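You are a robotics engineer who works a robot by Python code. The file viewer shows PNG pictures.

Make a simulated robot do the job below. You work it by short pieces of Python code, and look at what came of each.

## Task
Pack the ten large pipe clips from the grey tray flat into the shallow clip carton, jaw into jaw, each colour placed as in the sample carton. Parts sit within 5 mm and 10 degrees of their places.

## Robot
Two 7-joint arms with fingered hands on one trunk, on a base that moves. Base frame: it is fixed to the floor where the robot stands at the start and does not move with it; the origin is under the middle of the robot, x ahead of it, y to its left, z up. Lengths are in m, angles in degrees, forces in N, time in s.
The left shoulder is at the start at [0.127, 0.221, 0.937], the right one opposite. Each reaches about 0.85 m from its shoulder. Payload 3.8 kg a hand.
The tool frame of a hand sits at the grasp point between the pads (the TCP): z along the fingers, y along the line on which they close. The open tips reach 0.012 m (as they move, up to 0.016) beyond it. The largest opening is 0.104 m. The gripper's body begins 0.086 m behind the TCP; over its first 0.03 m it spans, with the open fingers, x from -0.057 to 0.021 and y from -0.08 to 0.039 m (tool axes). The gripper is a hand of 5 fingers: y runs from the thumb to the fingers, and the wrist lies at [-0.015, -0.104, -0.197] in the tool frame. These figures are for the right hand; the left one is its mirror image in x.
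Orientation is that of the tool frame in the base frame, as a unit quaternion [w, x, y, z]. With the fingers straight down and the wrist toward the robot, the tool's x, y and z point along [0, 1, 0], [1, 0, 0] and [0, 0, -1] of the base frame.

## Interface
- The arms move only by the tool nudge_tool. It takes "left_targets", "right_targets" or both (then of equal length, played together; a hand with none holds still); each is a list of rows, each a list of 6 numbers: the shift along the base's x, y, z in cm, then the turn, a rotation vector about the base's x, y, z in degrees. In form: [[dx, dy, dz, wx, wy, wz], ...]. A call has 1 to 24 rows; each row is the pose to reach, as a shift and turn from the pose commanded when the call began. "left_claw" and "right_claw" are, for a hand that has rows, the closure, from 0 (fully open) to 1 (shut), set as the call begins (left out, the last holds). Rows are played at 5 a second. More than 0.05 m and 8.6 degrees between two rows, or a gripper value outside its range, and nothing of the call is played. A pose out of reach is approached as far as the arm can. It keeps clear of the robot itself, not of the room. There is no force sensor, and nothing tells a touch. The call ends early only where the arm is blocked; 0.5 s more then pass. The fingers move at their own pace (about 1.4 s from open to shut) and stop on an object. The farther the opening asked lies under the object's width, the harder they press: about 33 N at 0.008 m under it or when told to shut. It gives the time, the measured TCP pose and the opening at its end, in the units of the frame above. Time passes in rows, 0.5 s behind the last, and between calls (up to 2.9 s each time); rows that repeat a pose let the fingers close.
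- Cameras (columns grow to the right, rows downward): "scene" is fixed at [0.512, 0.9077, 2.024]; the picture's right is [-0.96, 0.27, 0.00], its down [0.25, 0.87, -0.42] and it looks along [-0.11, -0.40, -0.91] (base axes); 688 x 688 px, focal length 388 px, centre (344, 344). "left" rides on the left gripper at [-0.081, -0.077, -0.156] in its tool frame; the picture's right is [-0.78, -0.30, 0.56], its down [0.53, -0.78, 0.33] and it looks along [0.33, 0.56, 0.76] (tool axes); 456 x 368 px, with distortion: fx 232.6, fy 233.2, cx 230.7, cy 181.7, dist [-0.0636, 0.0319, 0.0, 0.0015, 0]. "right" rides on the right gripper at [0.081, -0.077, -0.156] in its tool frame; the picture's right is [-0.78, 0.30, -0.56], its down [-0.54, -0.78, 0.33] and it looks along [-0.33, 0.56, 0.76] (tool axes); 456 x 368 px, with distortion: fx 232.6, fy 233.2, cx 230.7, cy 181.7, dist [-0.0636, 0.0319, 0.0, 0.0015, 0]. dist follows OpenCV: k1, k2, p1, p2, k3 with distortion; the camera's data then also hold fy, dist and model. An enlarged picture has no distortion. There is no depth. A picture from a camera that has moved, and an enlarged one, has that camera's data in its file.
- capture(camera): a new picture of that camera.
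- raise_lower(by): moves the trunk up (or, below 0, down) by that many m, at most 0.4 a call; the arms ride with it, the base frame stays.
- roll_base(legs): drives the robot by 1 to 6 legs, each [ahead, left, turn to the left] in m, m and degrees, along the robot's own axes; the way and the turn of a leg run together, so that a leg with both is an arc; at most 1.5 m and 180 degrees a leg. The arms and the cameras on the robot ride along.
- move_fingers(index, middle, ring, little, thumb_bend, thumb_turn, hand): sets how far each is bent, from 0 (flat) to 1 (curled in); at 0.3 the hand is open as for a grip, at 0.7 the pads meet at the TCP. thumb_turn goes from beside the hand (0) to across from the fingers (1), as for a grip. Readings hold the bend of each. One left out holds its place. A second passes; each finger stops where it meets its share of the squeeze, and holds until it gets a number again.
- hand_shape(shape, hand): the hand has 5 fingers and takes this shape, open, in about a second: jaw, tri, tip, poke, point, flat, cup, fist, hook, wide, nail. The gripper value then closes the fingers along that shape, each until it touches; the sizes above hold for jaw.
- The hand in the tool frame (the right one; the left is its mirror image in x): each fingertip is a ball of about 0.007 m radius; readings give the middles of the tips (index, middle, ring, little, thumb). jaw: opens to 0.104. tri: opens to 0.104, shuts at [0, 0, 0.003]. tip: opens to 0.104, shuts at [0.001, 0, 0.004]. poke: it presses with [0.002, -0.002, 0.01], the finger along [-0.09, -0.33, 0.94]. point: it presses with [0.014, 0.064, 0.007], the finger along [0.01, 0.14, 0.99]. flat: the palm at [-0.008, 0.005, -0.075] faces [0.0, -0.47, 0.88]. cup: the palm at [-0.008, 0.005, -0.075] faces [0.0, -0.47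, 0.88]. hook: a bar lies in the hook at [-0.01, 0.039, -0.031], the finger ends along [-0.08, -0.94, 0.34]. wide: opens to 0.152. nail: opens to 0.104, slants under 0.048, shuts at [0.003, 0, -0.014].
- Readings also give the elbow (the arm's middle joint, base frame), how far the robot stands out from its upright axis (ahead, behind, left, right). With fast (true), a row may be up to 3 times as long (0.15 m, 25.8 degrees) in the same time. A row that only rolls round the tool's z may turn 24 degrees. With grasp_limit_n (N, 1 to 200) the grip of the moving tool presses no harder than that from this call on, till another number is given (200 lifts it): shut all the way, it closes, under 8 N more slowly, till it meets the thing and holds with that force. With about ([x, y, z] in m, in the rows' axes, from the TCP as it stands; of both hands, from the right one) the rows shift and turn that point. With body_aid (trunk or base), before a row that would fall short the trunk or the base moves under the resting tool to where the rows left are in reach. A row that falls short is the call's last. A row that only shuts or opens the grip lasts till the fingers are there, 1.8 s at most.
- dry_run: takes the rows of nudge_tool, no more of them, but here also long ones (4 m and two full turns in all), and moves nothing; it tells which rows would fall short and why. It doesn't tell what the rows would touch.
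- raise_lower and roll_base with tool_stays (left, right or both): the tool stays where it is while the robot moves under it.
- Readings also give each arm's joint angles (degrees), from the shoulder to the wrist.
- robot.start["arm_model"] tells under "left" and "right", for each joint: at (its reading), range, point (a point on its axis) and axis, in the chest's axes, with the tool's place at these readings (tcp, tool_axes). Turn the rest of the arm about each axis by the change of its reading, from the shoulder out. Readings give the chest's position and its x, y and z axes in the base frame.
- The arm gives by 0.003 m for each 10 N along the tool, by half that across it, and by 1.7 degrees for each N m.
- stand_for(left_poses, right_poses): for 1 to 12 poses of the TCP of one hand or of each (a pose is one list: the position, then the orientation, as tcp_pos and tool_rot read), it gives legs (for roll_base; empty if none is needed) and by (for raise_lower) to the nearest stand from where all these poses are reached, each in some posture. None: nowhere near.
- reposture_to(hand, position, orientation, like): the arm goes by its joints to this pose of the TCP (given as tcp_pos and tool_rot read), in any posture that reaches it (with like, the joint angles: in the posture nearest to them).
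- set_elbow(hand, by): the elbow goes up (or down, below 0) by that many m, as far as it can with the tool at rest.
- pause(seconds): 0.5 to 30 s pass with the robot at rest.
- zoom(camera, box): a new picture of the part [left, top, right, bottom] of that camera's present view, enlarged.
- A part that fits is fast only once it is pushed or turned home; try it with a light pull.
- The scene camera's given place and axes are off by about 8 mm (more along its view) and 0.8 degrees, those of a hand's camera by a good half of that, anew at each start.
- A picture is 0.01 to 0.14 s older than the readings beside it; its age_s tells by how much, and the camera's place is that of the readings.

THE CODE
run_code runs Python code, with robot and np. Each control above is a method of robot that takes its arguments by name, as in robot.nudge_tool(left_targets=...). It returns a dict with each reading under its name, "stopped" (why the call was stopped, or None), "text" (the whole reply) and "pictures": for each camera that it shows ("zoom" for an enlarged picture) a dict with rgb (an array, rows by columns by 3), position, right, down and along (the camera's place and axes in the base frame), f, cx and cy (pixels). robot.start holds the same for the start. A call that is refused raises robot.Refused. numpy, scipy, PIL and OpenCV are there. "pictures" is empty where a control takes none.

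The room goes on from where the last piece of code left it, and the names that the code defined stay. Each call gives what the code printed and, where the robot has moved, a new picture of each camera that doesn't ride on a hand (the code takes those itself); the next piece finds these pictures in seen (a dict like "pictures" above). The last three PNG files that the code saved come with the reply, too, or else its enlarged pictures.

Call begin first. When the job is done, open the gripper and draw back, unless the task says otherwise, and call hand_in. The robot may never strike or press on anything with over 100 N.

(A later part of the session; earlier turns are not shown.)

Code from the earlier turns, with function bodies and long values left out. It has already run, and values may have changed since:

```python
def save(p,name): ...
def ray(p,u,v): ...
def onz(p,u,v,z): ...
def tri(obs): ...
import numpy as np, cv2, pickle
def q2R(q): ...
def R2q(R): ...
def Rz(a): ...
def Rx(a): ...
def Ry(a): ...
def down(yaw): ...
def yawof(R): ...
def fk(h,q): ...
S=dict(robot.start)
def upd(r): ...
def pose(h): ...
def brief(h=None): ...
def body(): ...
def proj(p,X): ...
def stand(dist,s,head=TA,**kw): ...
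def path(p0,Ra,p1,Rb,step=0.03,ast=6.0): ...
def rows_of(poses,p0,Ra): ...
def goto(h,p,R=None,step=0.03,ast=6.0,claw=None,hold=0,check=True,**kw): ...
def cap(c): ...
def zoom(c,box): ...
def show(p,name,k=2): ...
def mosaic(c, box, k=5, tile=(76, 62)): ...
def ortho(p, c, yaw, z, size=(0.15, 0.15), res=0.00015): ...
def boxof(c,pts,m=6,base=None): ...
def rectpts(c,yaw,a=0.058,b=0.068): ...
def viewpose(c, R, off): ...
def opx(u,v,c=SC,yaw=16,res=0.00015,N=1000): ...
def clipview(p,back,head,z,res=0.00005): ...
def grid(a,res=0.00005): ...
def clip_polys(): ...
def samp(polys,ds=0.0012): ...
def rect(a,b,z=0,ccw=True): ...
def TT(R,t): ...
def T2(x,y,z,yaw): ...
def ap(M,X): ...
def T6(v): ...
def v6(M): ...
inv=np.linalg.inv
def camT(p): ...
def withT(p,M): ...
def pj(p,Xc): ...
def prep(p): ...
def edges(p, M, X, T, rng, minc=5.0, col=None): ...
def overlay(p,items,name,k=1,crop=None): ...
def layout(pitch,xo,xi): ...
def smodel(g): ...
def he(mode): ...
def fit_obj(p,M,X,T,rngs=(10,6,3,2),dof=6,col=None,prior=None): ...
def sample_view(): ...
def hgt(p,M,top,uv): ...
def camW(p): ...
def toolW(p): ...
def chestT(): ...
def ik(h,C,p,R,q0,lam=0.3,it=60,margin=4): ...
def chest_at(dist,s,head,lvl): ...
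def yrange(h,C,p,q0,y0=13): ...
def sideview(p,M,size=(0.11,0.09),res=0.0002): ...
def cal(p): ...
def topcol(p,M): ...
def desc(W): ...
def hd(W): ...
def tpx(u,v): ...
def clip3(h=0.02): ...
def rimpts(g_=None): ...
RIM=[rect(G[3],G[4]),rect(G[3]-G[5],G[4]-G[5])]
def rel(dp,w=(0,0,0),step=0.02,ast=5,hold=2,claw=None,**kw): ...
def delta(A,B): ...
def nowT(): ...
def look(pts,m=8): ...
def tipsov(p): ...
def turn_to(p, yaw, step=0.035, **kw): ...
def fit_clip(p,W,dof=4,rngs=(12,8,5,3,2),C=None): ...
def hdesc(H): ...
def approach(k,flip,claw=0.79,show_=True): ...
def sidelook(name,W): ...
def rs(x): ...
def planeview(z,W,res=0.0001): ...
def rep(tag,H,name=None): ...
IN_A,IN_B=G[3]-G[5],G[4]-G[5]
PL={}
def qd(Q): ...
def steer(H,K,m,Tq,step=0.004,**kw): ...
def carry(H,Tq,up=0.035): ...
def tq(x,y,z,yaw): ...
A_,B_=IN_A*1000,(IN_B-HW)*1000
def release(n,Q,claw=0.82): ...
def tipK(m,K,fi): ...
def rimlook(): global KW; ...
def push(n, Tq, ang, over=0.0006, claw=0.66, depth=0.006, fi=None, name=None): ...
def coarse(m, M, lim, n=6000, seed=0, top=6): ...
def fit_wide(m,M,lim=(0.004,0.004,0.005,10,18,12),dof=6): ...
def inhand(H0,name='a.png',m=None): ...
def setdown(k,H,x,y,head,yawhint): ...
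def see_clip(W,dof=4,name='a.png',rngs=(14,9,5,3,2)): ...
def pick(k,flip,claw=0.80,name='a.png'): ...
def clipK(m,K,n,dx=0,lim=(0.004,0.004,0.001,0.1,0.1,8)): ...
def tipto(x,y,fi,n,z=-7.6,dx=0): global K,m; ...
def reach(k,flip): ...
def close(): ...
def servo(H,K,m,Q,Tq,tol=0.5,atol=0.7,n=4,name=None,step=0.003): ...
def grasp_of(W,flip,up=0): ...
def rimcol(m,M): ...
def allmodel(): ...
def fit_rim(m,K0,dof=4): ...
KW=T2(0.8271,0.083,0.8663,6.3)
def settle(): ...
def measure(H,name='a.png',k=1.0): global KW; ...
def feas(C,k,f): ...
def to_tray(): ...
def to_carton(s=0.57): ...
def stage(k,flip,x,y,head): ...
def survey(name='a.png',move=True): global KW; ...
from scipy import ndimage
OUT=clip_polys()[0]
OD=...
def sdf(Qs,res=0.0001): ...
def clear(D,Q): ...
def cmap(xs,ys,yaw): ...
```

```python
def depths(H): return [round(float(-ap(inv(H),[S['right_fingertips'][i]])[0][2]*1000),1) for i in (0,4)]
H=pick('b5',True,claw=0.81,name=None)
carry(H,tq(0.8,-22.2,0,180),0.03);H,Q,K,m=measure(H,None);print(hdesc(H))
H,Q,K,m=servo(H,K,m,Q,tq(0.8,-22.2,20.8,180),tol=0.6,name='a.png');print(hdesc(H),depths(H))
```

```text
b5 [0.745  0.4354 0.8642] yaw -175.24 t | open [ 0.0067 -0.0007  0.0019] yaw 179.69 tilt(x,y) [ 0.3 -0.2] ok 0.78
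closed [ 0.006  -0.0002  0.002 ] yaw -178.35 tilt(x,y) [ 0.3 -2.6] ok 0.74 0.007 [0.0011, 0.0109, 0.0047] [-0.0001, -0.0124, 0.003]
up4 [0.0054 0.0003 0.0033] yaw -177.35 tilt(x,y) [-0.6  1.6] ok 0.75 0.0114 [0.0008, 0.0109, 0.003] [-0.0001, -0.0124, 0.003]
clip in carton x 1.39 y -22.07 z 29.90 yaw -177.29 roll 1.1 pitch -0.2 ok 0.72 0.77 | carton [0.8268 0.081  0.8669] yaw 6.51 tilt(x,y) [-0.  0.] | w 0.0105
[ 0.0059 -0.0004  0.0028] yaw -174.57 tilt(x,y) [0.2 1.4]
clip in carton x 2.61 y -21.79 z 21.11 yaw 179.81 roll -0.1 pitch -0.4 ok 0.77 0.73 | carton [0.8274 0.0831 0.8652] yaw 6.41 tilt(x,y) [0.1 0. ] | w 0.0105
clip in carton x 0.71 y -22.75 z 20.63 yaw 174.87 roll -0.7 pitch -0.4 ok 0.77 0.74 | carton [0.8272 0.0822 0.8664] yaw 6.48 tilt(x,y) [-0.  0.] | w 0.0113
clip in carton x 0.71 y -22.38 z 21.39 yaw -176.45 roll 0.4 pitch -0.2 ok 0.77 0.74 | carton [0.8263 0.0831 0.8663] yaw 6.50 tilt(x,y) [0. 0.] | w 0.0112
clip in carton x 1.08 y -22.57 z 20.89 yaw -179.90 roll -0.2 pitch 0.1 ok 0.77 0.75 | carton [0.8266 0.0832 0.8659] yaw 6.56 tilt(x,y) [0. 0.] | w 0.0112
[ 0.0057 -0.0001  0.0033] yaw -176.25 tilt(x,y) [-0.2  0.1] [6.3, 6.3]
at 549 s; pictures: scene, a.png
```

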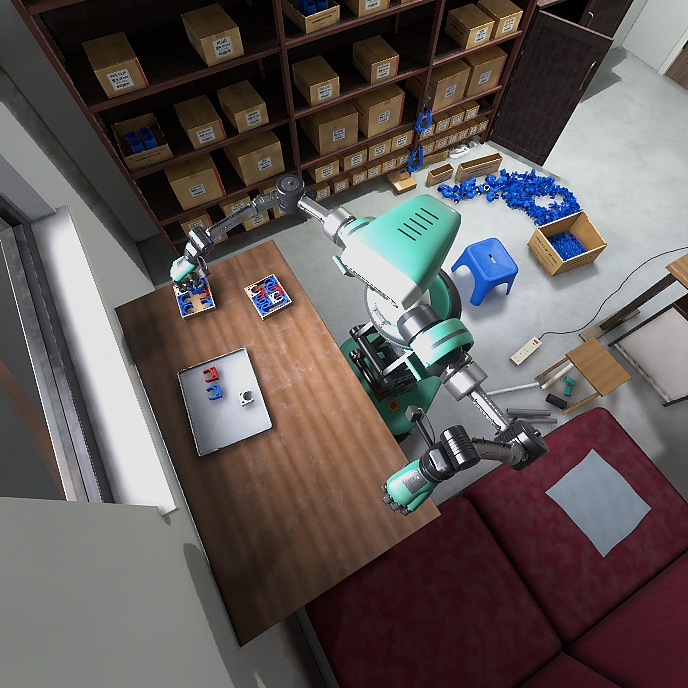

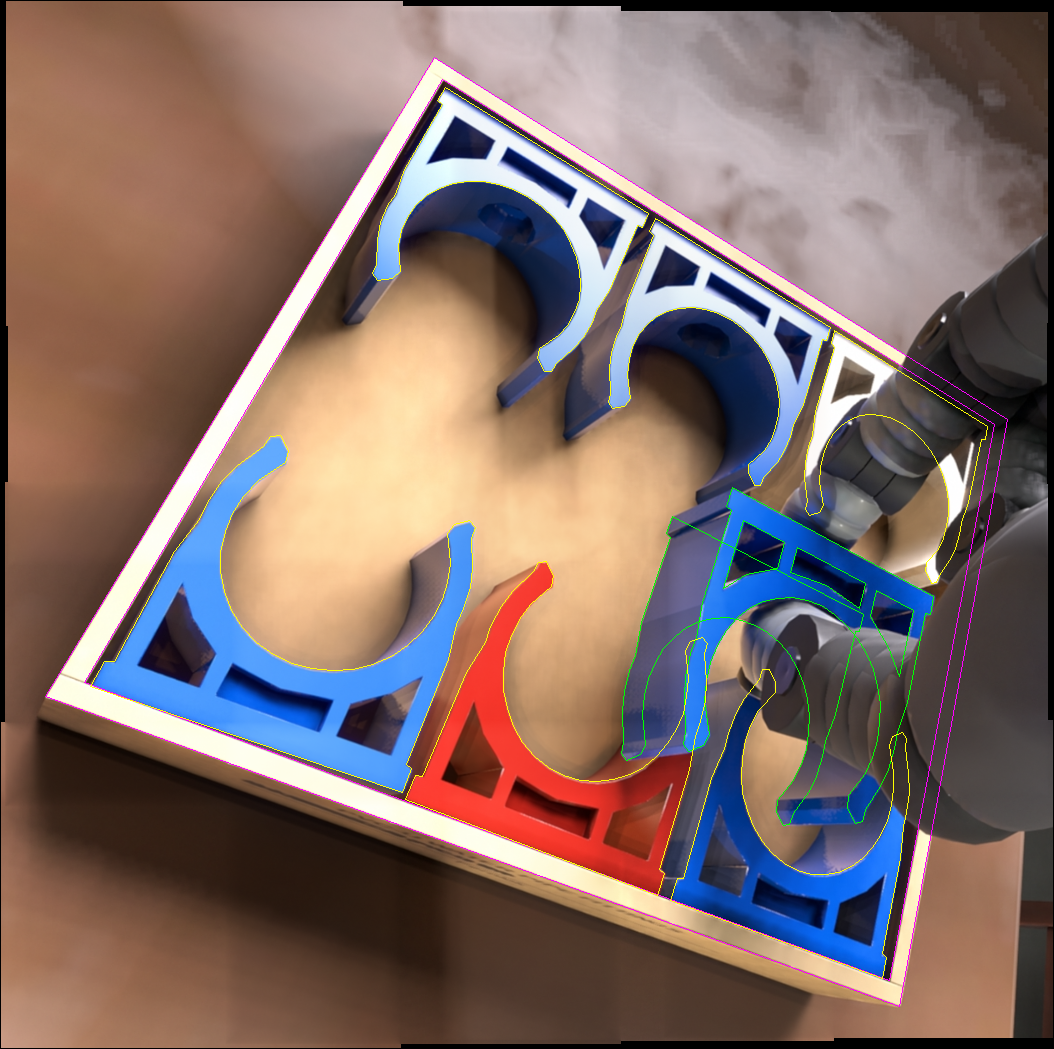

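```python
steer(H,K,m,tq(0.8,-22.2,16.3,180),step=0.002);H,Q,K,m=measure(H,None);print(hdesc(H),depths(H),clear(sdf(PL.values()),T2(*Q[:3,3],hd(Q))))
assert abs(Q[2,3]-0.0163)<0.0015 and abs(Q[2,0])<0.06
steer(H,K,m,tq(-0.2,-22.2,14.0,180),step=0.002);H,Q,K,m=measure(H,'a.png');print(hdesc(H),depths(H),clear(sdf(PL.values()),T2(*Q[:3,3],hd(Q))))
```

```text
clip in carton x 0.45 y -22.01 z 16.54 yaw -179.79 roll 0.1 pitch -0.1 ok 0.77 0.73 | carton [0.8261 0.0831 0.8661] yaw 6.49 tilt(x,y) [ 0. -0.] | w 0.0112
[ 0.0056 -0.      0.0035] yaw -176.17 tilt(x,y) [-0.3  0.2] [6.5, 6.5] 2.0639972307630083
clip in carton x -0.04 y -21.68 z 14.24 yaw -179.65 roll 0.0 pitch -0.2 ok 0.77 0.71 | carton [0.8266 0.0832 0.8663] yaw 6.46 tilt(x,y) [ 0.  -0.1] | w 0.0112
[ 0.0056 -0.      0.0035] yaw -176.03 tilt(x,y) [-0.4  0.1] [6.5, 6.6] 1.7439868914787824
at 552 s; pictures: scene, a.png
```

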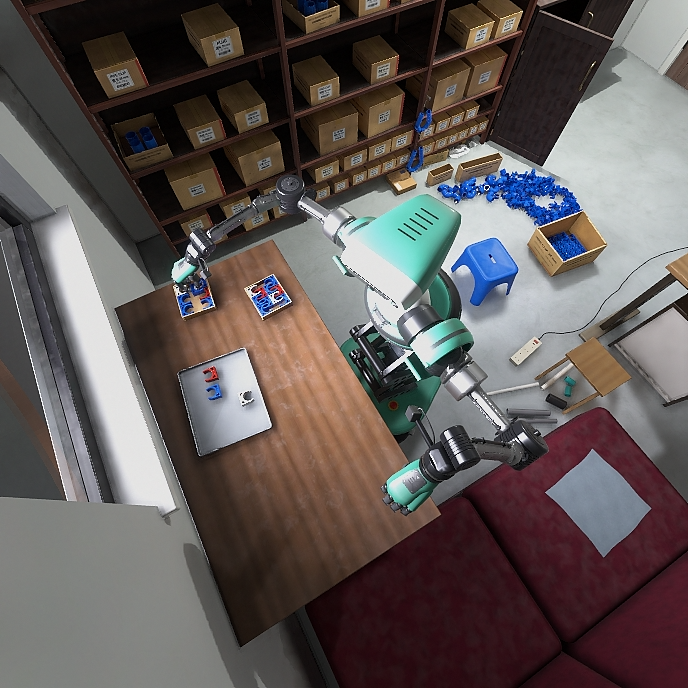

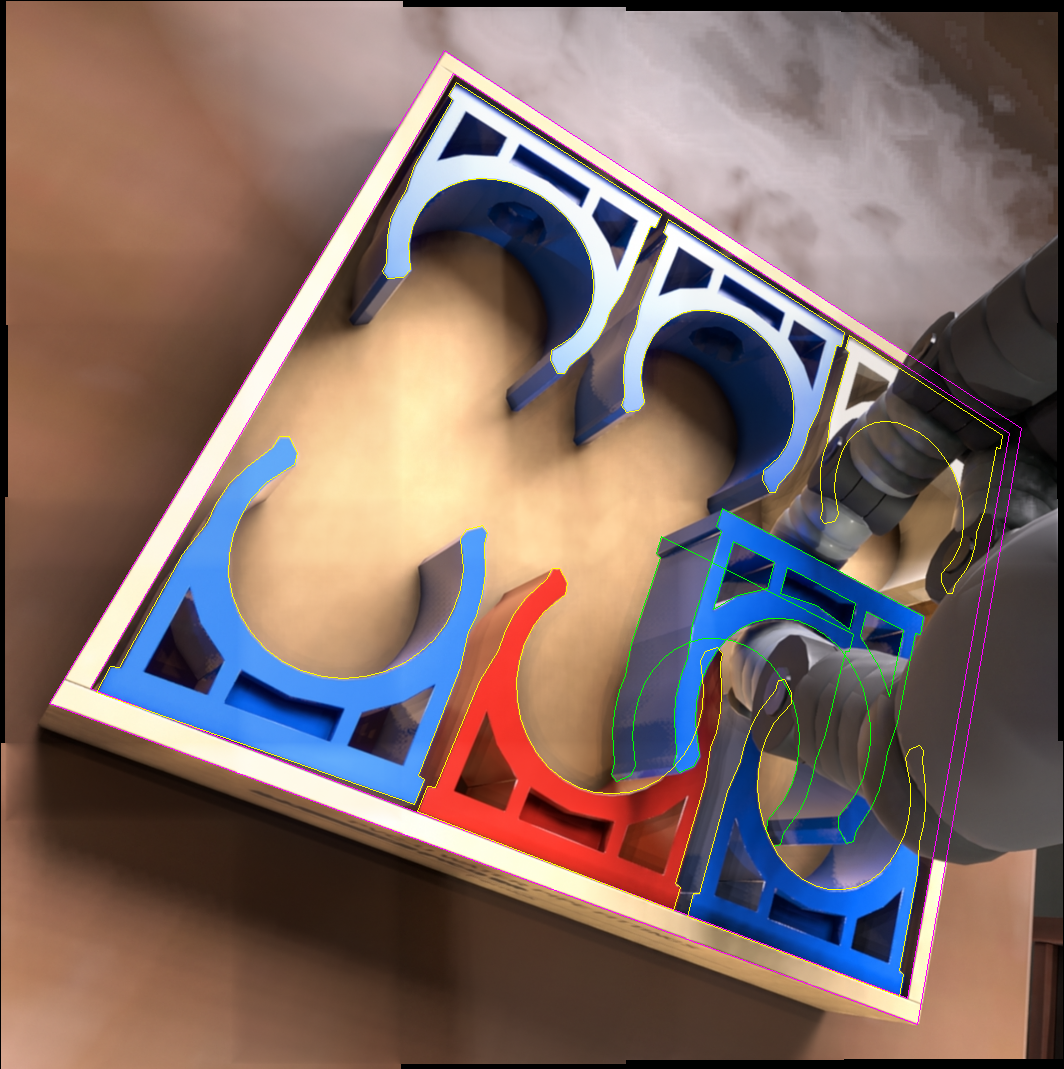

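```python
release('row2R',Q,claw=0.83);ms=survey()
```

```text
carton [0.827  0.0833 0.8667] yaw 6.44 tilt(x,y) [-0.1 -0.1] ok 0.98
  nearR x -54.81 y -43.94 z -1.61 yaw 0.00 roll -0.0 pitch 0.0 ok 0.81
  nearL x -54.30 y 43.93 z -1.64 yaw 1.19 roll -0.0 pitch 0.0 ok 0.87
  nearM x -54.44 y 1.61 z -1.73 yaw 1.36 roll 0.0 pitch 0.0 ok 0.85
  farR x 54.72 y -43.78 z -1.59 yaw 179.67 roll 0.0 pitch 0.0 ok 1.00
  farL x 54.86 y 43.28 z -1.58 yaw 179.91 roll 0.0 pitch 0.0 ok 0.98
  farM x 54.94 y -0.58 z -1.84 yaw 179.98 roll 0.0 pitch 0.0 ok 1.00
  row2R x 2.83 y -21.34 z -1.77 yaw -178.86 roll 0.0 pitch 0.0 ok 0.99
at 556 s; pictures: scene, a.png
```

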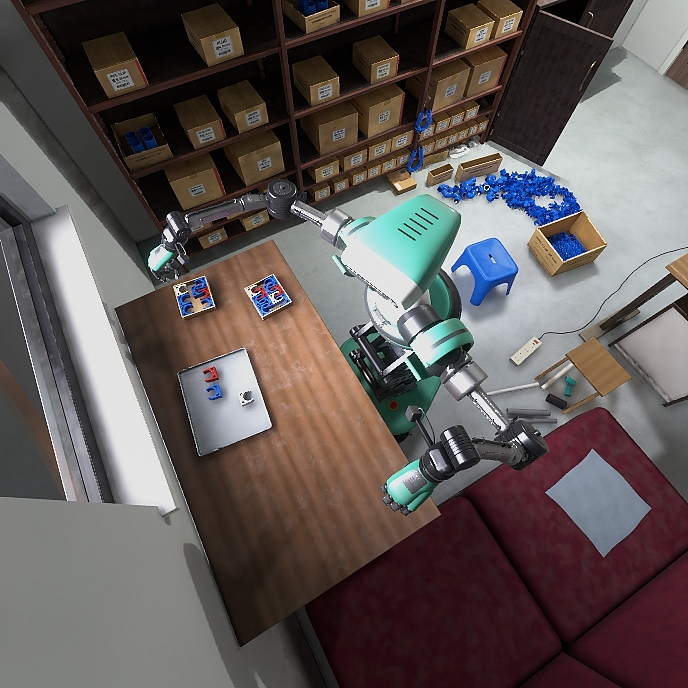

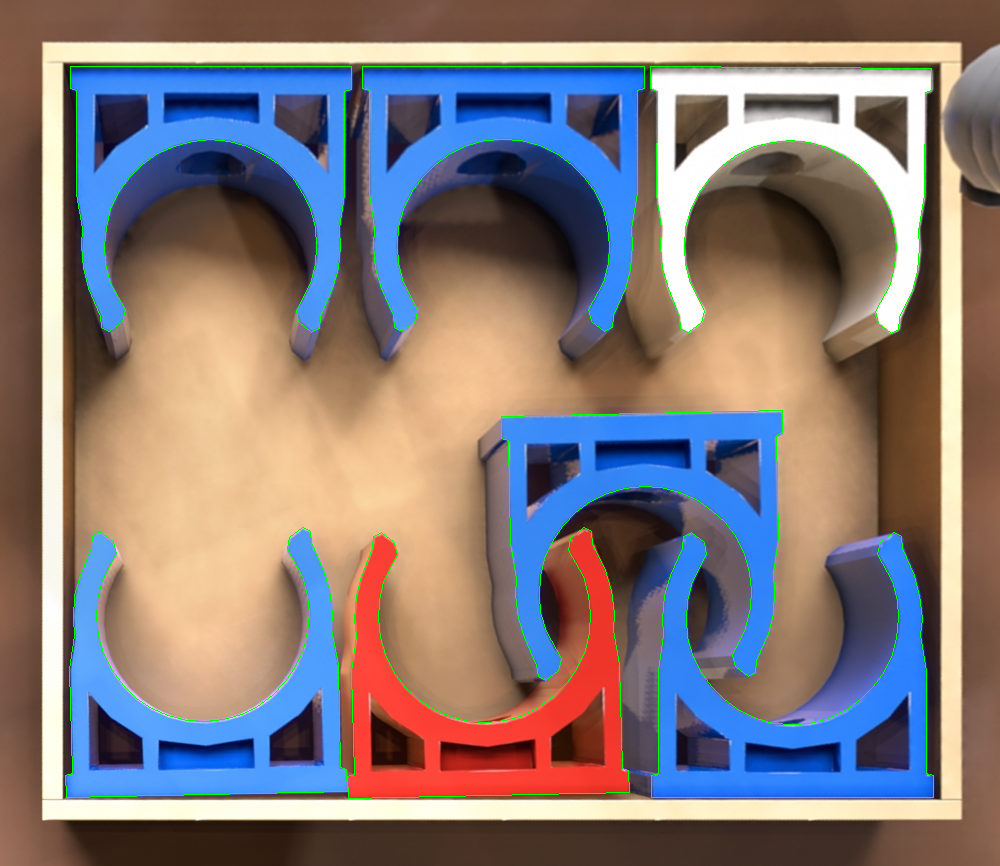

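```python
def rimlook():
    global KW
    settle();m=look(ap(KW,RIM[0]),8);K,ok=fit_rim(m,KW);K6,ok6=fit_rim(m,K,6)
    if ok6>ok: K,ok=K6,ok6
    assert ok>0.22,ok;KW=T2(*K[:3,3],hd(K));return m,K
def shove(fi,c0,c1,claw=0.30,name=None):
    c0=np.array(c0)/1000;c1=np.array(c1)/1000
    upd(robot.nudge_tool(right_targets=[[0]*6],right_claw=claw))
    R=down(hd(KW));f=np.array(S['right_fingertips'][fi]);print(S['right_fingertips'])
    goto('right',ap(KW,[c0+[0,0,0.025]])[0]-R@f,R,step=0.015,hold=2)
    m,K=rimlook();rel(K[:3,:3]@(c0+[0,0,0.011]-tipK(m,K,fi)),step=0.006)
    m,K=rimlook();rel(K[:3,:3]@(c0-tipK(m,K,fi)),step=0.004)
    m,K=rimlook();t=tipK(m,K,fi);print('tip',t*1000,'other',tipK(m,K,4-fi)*1000)
    if name: show(m,name,1.2)
    rel(K[:3,:3]@(c1-t),step=0.001)
    m,K2=rimlook();print('tip',tipK(m,K2,fi)*1000)
    d=(c0-c1)/np.linalg.norm(c0-c1);rel(K[:3,:3]@(0.002*d),step=0.003,hold=0)
shove(0,[10.8,-22,-3.6],[5.6,-22.4,-3.6],name='b.png')
PL['row2R']=tq(-1,-21.6,-1.6,180);ms=survey()
```

```text
[[0.0, 0.043, 0.0041], [-0.0094, -0.0032, -0.047], [-0.0245, -0.0071, -0.0549], [-0.0368, -0.008, -0.0617], [-0.0002, -0.0446, 0.0021]]
tip [ 10.4074 -21.644   -3.5806] other [-77.1882 -21.1822  -1.4399]
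tip [  6.1978 -22.4686  -4.0164]
carton [0.8264 0.0843 0.866 ] yaw 6.46 tilt(x,y) [-0.  -0.1] ok 0.97
  nearR x -54.81 y -43.89 z -1.46 yaw 0.06 roll -0.0 pitch 0.0 ok 0.82
  nearL x -54.31 y 43.93 z -1.70 yaw 1.22 roll -0.0 pitch 0.0 ok 0.90
  nearM x -54.48 y 1.60 z -1.84 yaw 1.28 roll -0.0 pitch 0.0 ok 0.88
  farR x 54.70 y -43.82 z -1.54 yaw 179.76 roll 0.0 pitch 0.0 ok 1.00
  farL x 54.91 y 43.32 z -1.72 yaw 179.99 roll 0.0 pitch -0.0 ok 0.99
  farM x 54.84 y -0.36 z -1.64 yaw 179.91 roll 0.0 pitch 0.0 ok 1.00
  row2R x -0.27 y -21.43 z -1.76 yaw -179.62 roll 0.0 pitch -0.0 ok 0.99
at 568 s; pictures: scene, b.png, a.png
```

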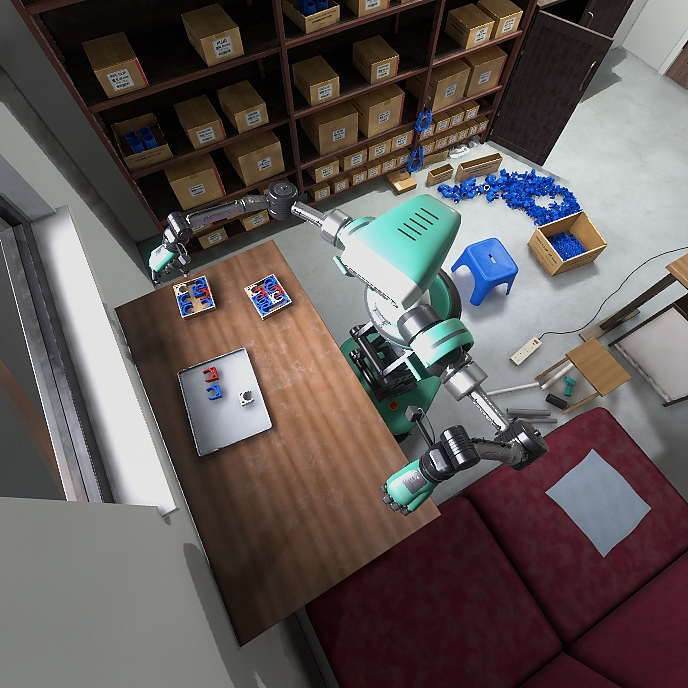

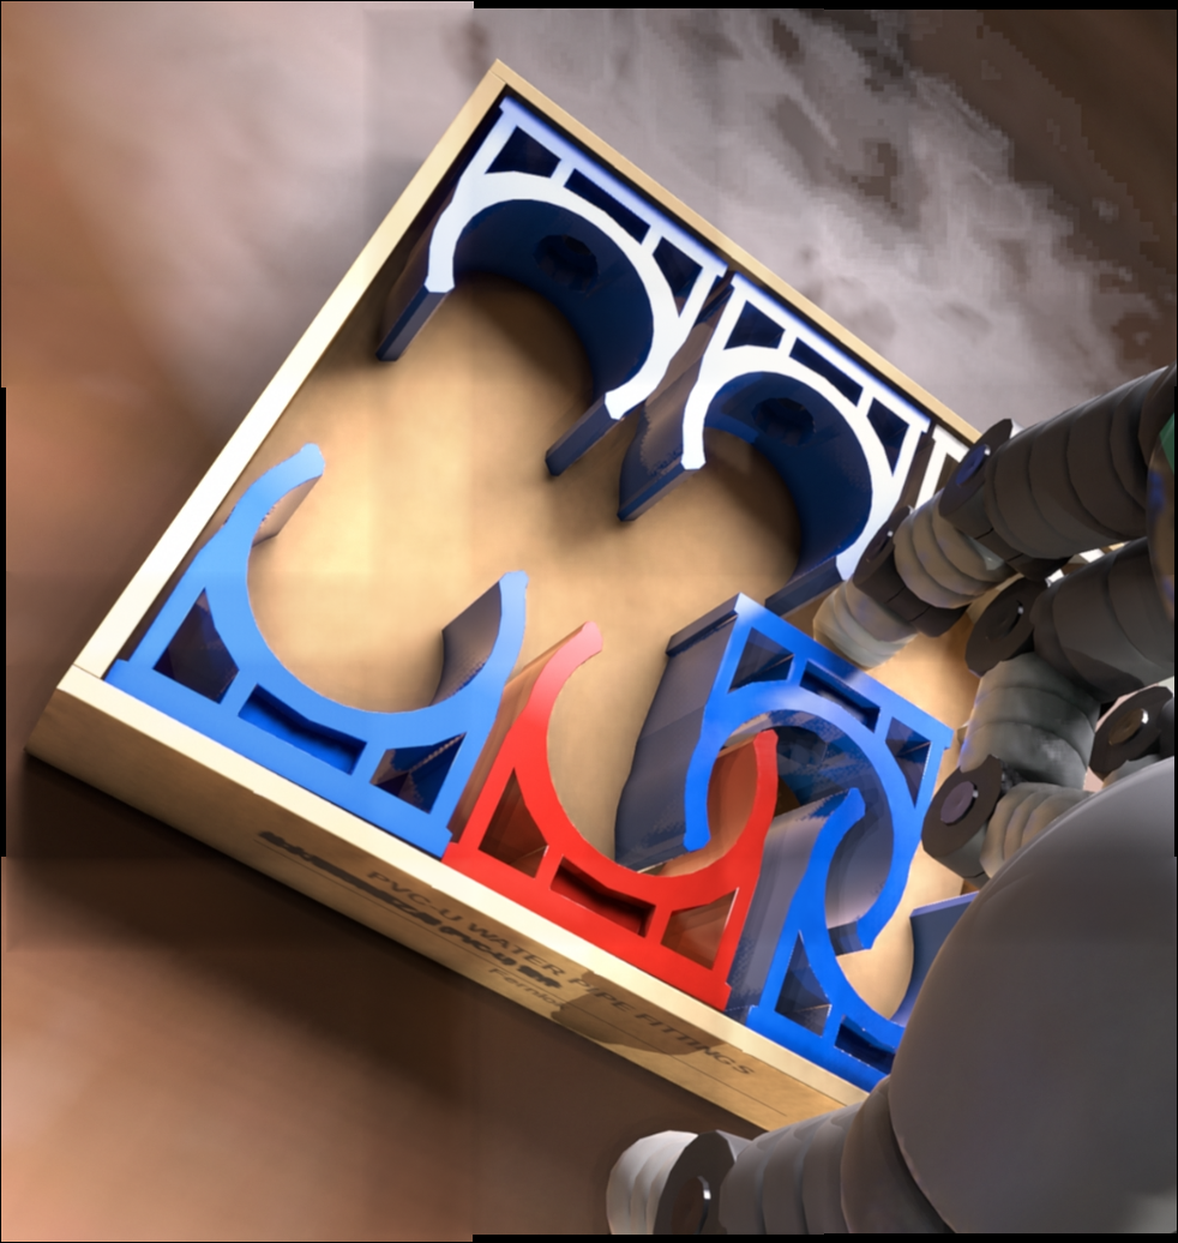

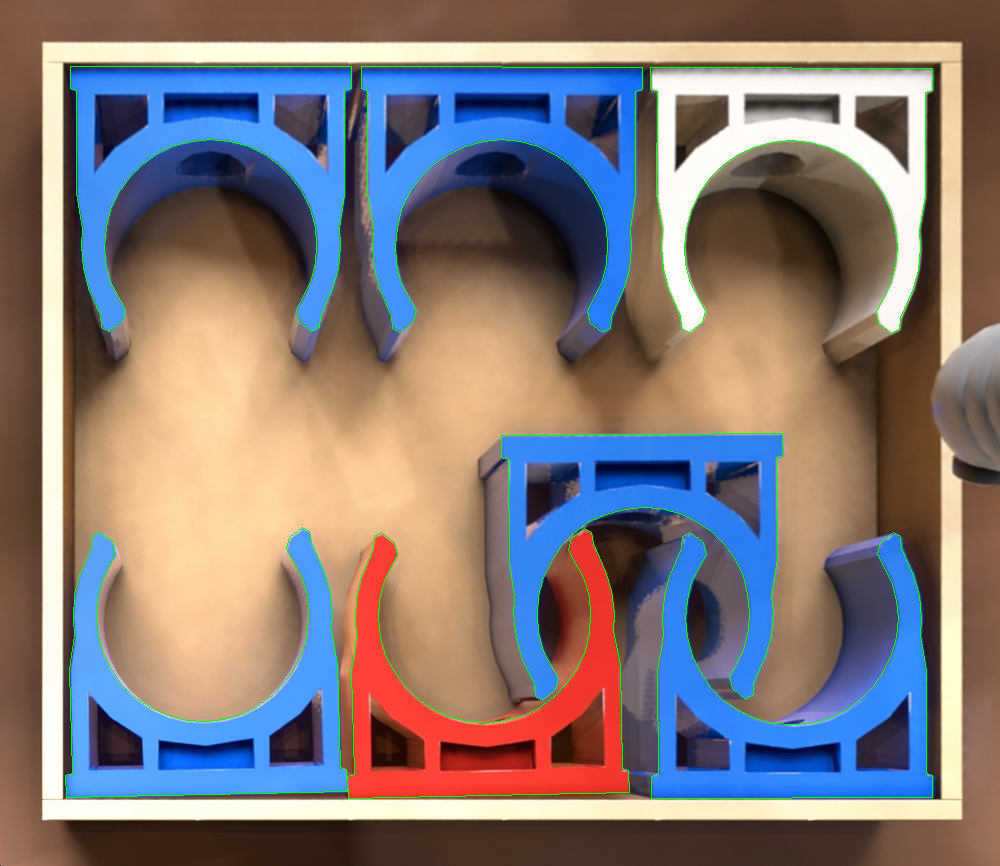

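```python
shove(0,[8.6,-21,-3.6],[4.5,-21,-3.6])
PL['row2R']=tq(-1.2,-21.4,-1.6,180);ms=survey()
cmap([2,1.5,1,0.5,0,-0.5,-1,-1.5],[21.5,22,22.5,23,23.5,24,25],180)
```

```text
[[0.0, 0.043, 0.0041], [-0.0094, -0.0032, -0.047], [-0.0245, -0.0071, -0.0549], [-0.0368, -0.008, -0.0617], [-0.0002, -0.0446, 0.0021]]
tip [  9.0377 -21.3153  -3.7588] other [-78.5667 -21.7654  -2.0066]
tip [  4.8258 -20.7082  -3.8295]
carton [0.8264 0.0831 0.8656] yaw 6.47 tilt(x,y) [ 0. -0.] ok 0.98
  nearR x -54.83 y -43.85 z -1.38 yaw 0.04 roll -0.0 pitch 0.0 ok 0.81
  nearL x -54.31 y 43.95 z -1.75 yaw 1.17 roll 0.0 pitch 0.0 ok 0.89
  nearM x -54.59 y 1.59 z -1.89 yaw 0.91 roll 0.0 pitch 0.0 ok 0.86
  farR x 54.70 y -43.76 z -1.50 yaw 179.79 roll 0.0 pitch 0.0 ok 1.00
  farL x 54.92 y 43.33 z -1.77 yaw 180.00 roll -0.0 pitch 0.0 ok 0.98
  farM x 54.85 y -0.37 z -1.68 yaw 179.87 roll 0.0 pitch 0.0 ok 0.98
  row2R x -1.70 y -20.79 z -1.77 yaw -179.72 roll 0.0 pitch 0.0 ok 0.98
y    [21.5 22.  22.5 23.  23.5 24.  25. ]
  2.0 [0.5 0.8 1.2 1.7 2.2 2.7 2.9]
  1.5 [0.1 0.6 1.1 1.6 2.1 2.6 2.5]
  1.0 [0.1 0.6 1.1 1.6 2.1 2.6 2.2]
  0.5 [0.1 0.6 1.1 1.6 2.1 2.4 1.8]
  0.0 [0.1 0.6 1.1 1.6 1.8 2.  1.5]
 -0.5 [0.1 0.6 0.9 1.1 1.3 1.6 1.1]
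 -1.0 [-0.   0.3  0.5  0.7  0.9  1.1  0.6]
 -1.5 [-0.4 -0.2  0.1  0.2  0.4  0.7  0.2]
at 580 s; pictures: scene, a.png
```

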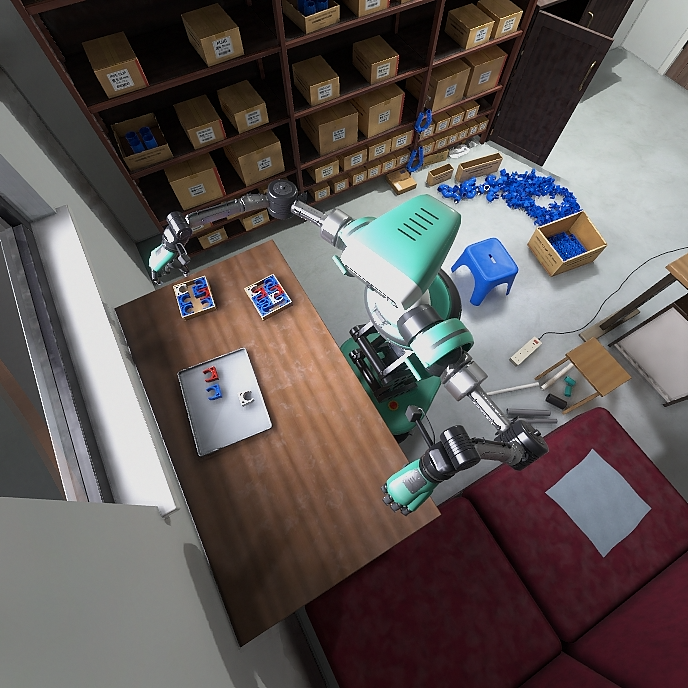

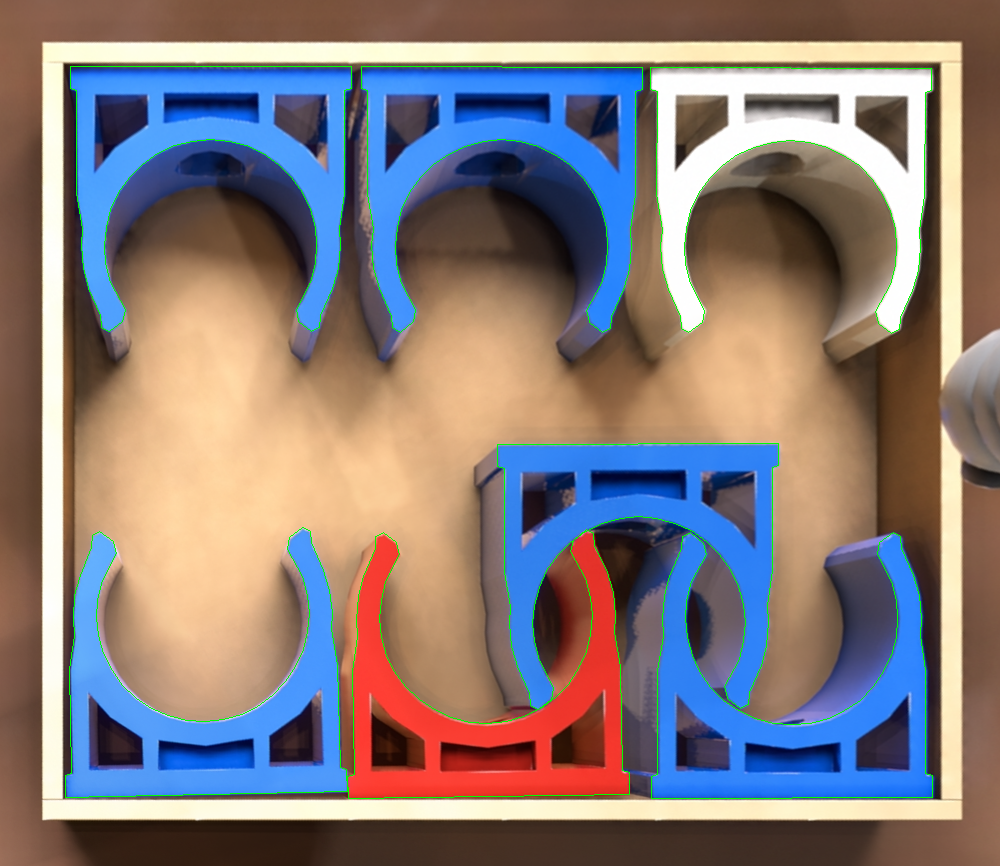

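```python
GZ=-0.0017
H=pick('w2',True,claw=0.81,name=None)
carry(H,tq(1.2,24,0,180),0.03);H,Q,K,m=measure(H,None);print(hdesc(H))
H,Q,K,m=servo(H,K,m,Q,tq(1.2,24,20.8,180),tol=0.7,atol=1.0,name='a.png');print(hdesc(H),depths(H))
```

```text
w2 [0.7389 0.4967 0.8637] yaw -173.57 t | open [ 0.0068 -0.0003  0.0021] yaw -179.71 tilt(x,y) [ 0.1 -0.2] ok 0.77
closed [0.0063 0.     0.0027] yaw -178.35 tilt(x,y) [ 0.  -0.7] ok 0.72 0.0122 [0.0005, 0.0115, 0.0038] [0.0004, -0.011, 0.0015]
up4 [0.0062 0.0001 0.0028] yaw -178.17 tilt(x,y) [-0.2 -0. ] ok 0.70 0.0122 [0.0008, 0.0121, 0.0038] [0.0004, -0.011, 0.0015]
clip in carton x 2.61 y 23.25 z 28.95 yaw 178.32 roll -0.3 pitch 0.4 ok 0.81 0.59 | carton [0.8266 0.0838 0.8654] yaw 6.51 tilt(x,y) [ 0.1 -0.1] | w 0.0134
[0.0066 0.0002 0.0033] yaw 179.97 tilt(x,y) [-0.2  0.3]
clip in carton x 1.90 y 24.04 z 20.73 yaw 179.65 roll -0.1 pitch 0.0 ok 0.79 0.55 | carton [0.8269 0.0824 0.8659] yaw 6.49 tilt(x,y) [ 0.1 -0. ] | w 0.0134
[0.0065 0.0003 0.0034] yaw 179.97 tilt(x,y) [-0.3  0.3] [7.2, 4.8]
at 599 s; pictures: scene, a.png
```

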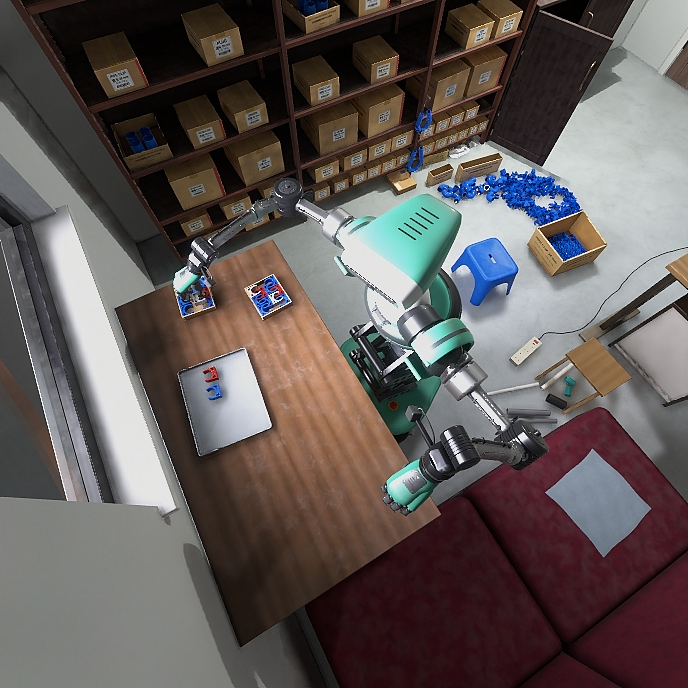

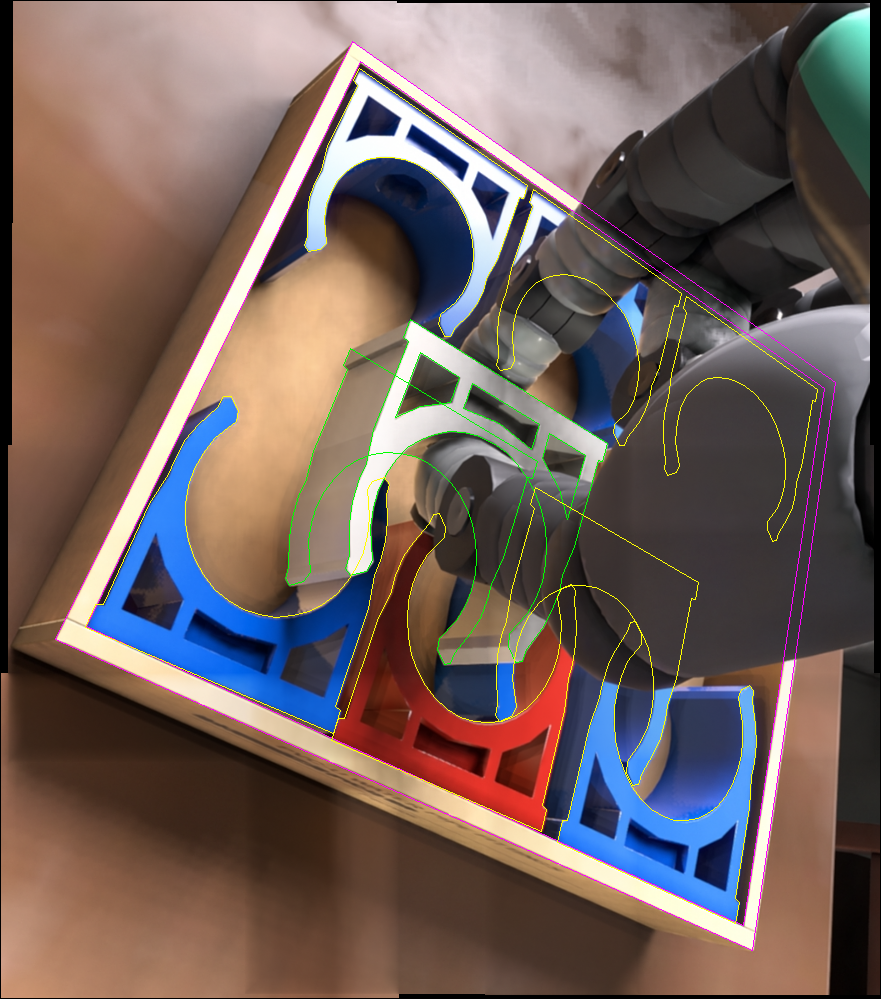

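```python
def lower(H,K,m,x,y,yaw,zs,x2=None):
    D=sdf(PL.values())
    for i,z in enumerate(zs):
        xx=x2 if (x2 is not None and i==len(zs)-1) else x
        steer(H,K,m,tq(xx,y,z,yaw),step=0.002);H,Q,K,m=measure(H,'b.png');c=clear(D,T2(*Q[:3,3],hd(Q)));print('   depths',depths(H),'clear %.1f'%c)
        assert abs(Q[2,3]*1000-z)<1.5 and abs(Q[2,0])<0.07 and abs(Q[2,1])<0.05
    return H,Q,K,m,c
H,Q,K,m,c=lower(H,K,m,1.2,23.9,180,[16.3,13.4],0.2)
assert c>0.4
release('row2L',Q,claw=0.82);ms=survey()
```

```text
clip in carton x 0.35 y 23.98 z 15.02 yaw -176.07 roll 0.5 pitch -1.0 ok 0.73 0.52 | carton [0.8258 0.0837 0.8669] yaw 6.57 tilt(x,y) [ 0.1 -0.1] | w 0.0104
   depths [5.8, 5.0] clear 0.6
clip in carton x 0.08 y 24.28 z 13.26 yaw 179.95 roll -0.2 pitch -0.2 ok 0.75 0.52 | carton [0.8264 0.084  0.866 ] yaw 6.52 tilt(x,y) [ 0.2 -0.1] | w 0.0105
   depths [5.9, 5.1] clear 1.9
carton [0.8267 0.0829 0.8658] yaw 6.50 tilt(x,y) [-0.  -0.1] ok 0.97
  nearR x -54.81 y -43.87 z -1.41 yaw 0.05 roll -0.0 pitch 0.0 ok 0.80
  nearL x -54.39 y 43.89 z -1.57 yaw 0.99 roll -0.0 pitch 0.0 ok 0.91
  nearM x -54.57 y 1.59 z -1.86 yaw 0.89 roll -0.0 pitch 0.0 ok 0.90
  farR x 54.68 y -43.81 z -1.49 yaw 179.73 roll 0.0 pitch 0.0 ok 1.00
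  farL x 54.89 y 43.30 z -1.65 yaw 179.95 roll 0.0 pitch 0.0 ok 0.99
  farM x 54.83 y -0.40 z -1.67 yaw 179.83 roll 0.0 pitch 0.0 ok 0.99
  row2R x -1.70 y -20.80 z -1.76 yaw -179.74 roll 0.0 pitch 0.0 ok 0.98
  row2L x 3.69 y 25.59 z -1.79 yaw -179.96 roll -0.1 pitch -1.0 ok 1.00
at 607 s; pictures: scene, b.png, a.png
```

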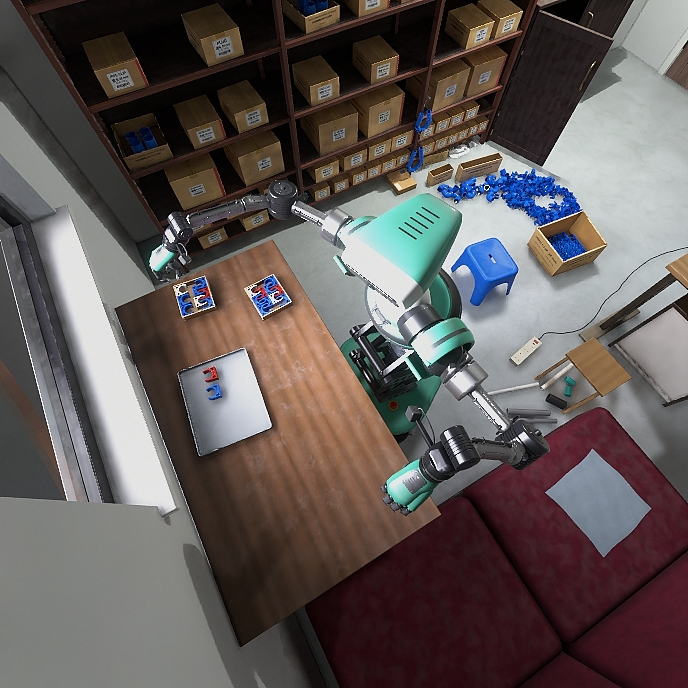

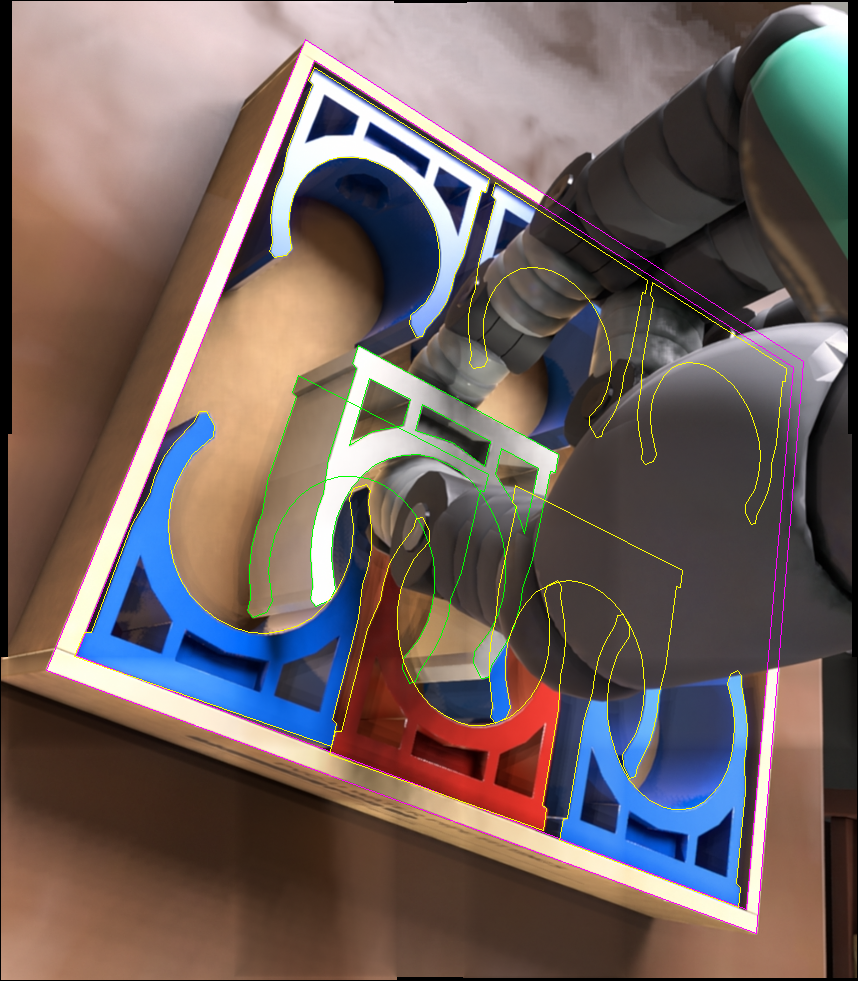

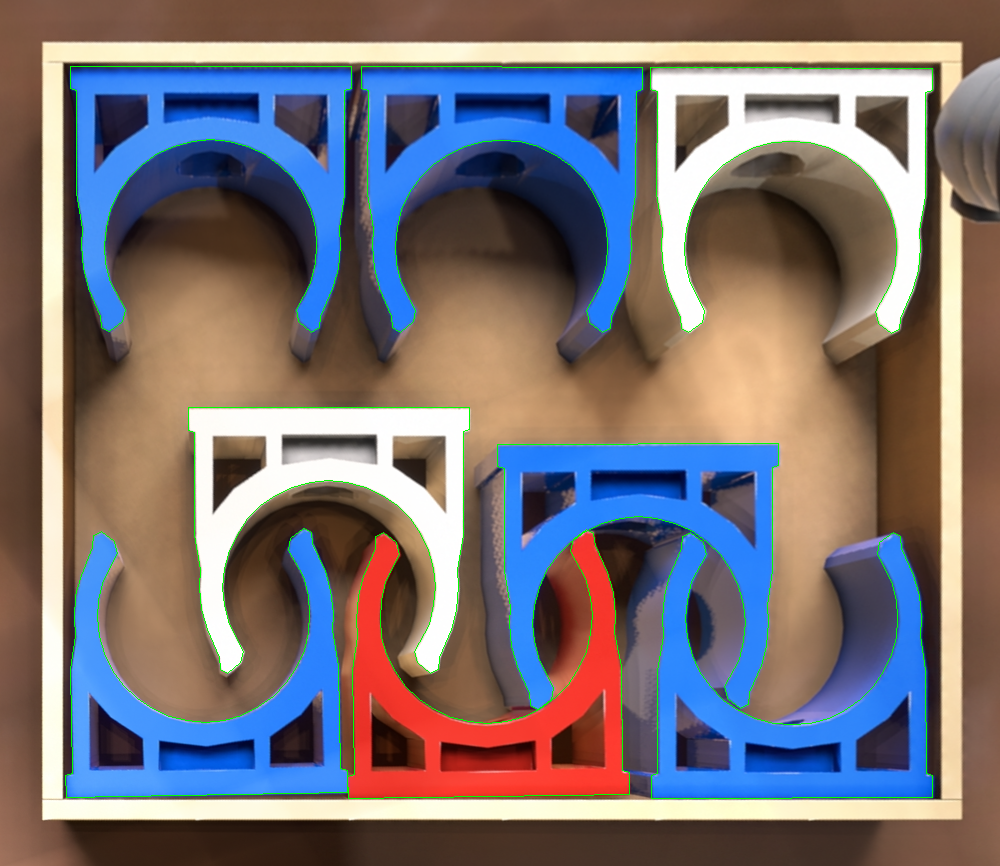

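```python
shove(0,[11.3,21.6,-3.4],[7.9,21.8,-3.4])
m,K=rimlook();clipK(m,K,'row2L',-0.002)
y=PL['row2L'][1,3]*1000
for c in ([8.6,y+0.5,-3.4],[4.7,24.2,-3.4]):
    rel(K[:3,:3]@(np.array(c)/1000-tipK(m,K,0)),step=0.001);m,K=rimlook();print(tipK(m,K,0)*1000)
clipK(m,K,'row2L',-0.002)
rel(K[:3,:3]@np.array([0.002,0,0]),hold=0);ms=survey()
```

```text
[[0.0002, 0.043, 0.0036], [-0.0087, -0.0046, -0.0467], [-0.0254, -0.0074, -0.056], [-0.0362, -0.0084, -0.0621], [-0.0004, -0.0444, 0.0034]]
tip [11.6353 21.3093 -3.6771] other [-75.9645  21.425   -3.8924]
tip [ 7.9045 20.5248 -3.5723]
  row2L x 1.15 y 25.31 z -1.78 yaw 178.49 roll 0.1 pitch -0.9 ok 0.90
[ 9.0533 24.5141 -2.312 ]
[ 4.3071 25.2015 -4.4541]
  row2L x -1.99 y 25.57 z -1.55 yaw -179.42 roll -0.0 pitch -0.0 ok 0.97
carton [0.8265 0.0839 0.8661] yaw 6.54 tilt(x,y) [ 0.1 -0. ] ok 0.96
  nearR x -54.82 y -43.84 z -1.38 yaw 0.04 roll -0.0 pitch 0.0 ok 0.82
  nearL x -54.41 y 43.90 z -1.70 yaw 0.97 roll -0.0 pitch 0.0 ok 0.93
  nearM x -54.63 y 1.61 z -1.86 yaw 0.92 roll -0.0 pitch 0.0 ok 0.88
  farR x 54.72 y -43.78 z -1.55 yaw 179.80 roll 0.0 pitch 0.0 ok 1.00
  farL x 54.40 y 43.91 z -1.73 yaw 178.55 roll 0.0 pitch 0.0 ok 0.99
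  farM x 54.92 y -0.44 z -1.71 yaw -179.94 roll 0.0 pitch 0.0 ok 0.99
  row2R x -1.71 y -20.79 z -1.71 yaw -179.77 roll 0.0 pitch 0.0 ok 0.98
  row2L x -1.99 y 25.57 z -1.60 yaw -179.40 roll 0.0 pitch 0.0 ok 1.00
at 624 s; pictures: scene, a.png
```

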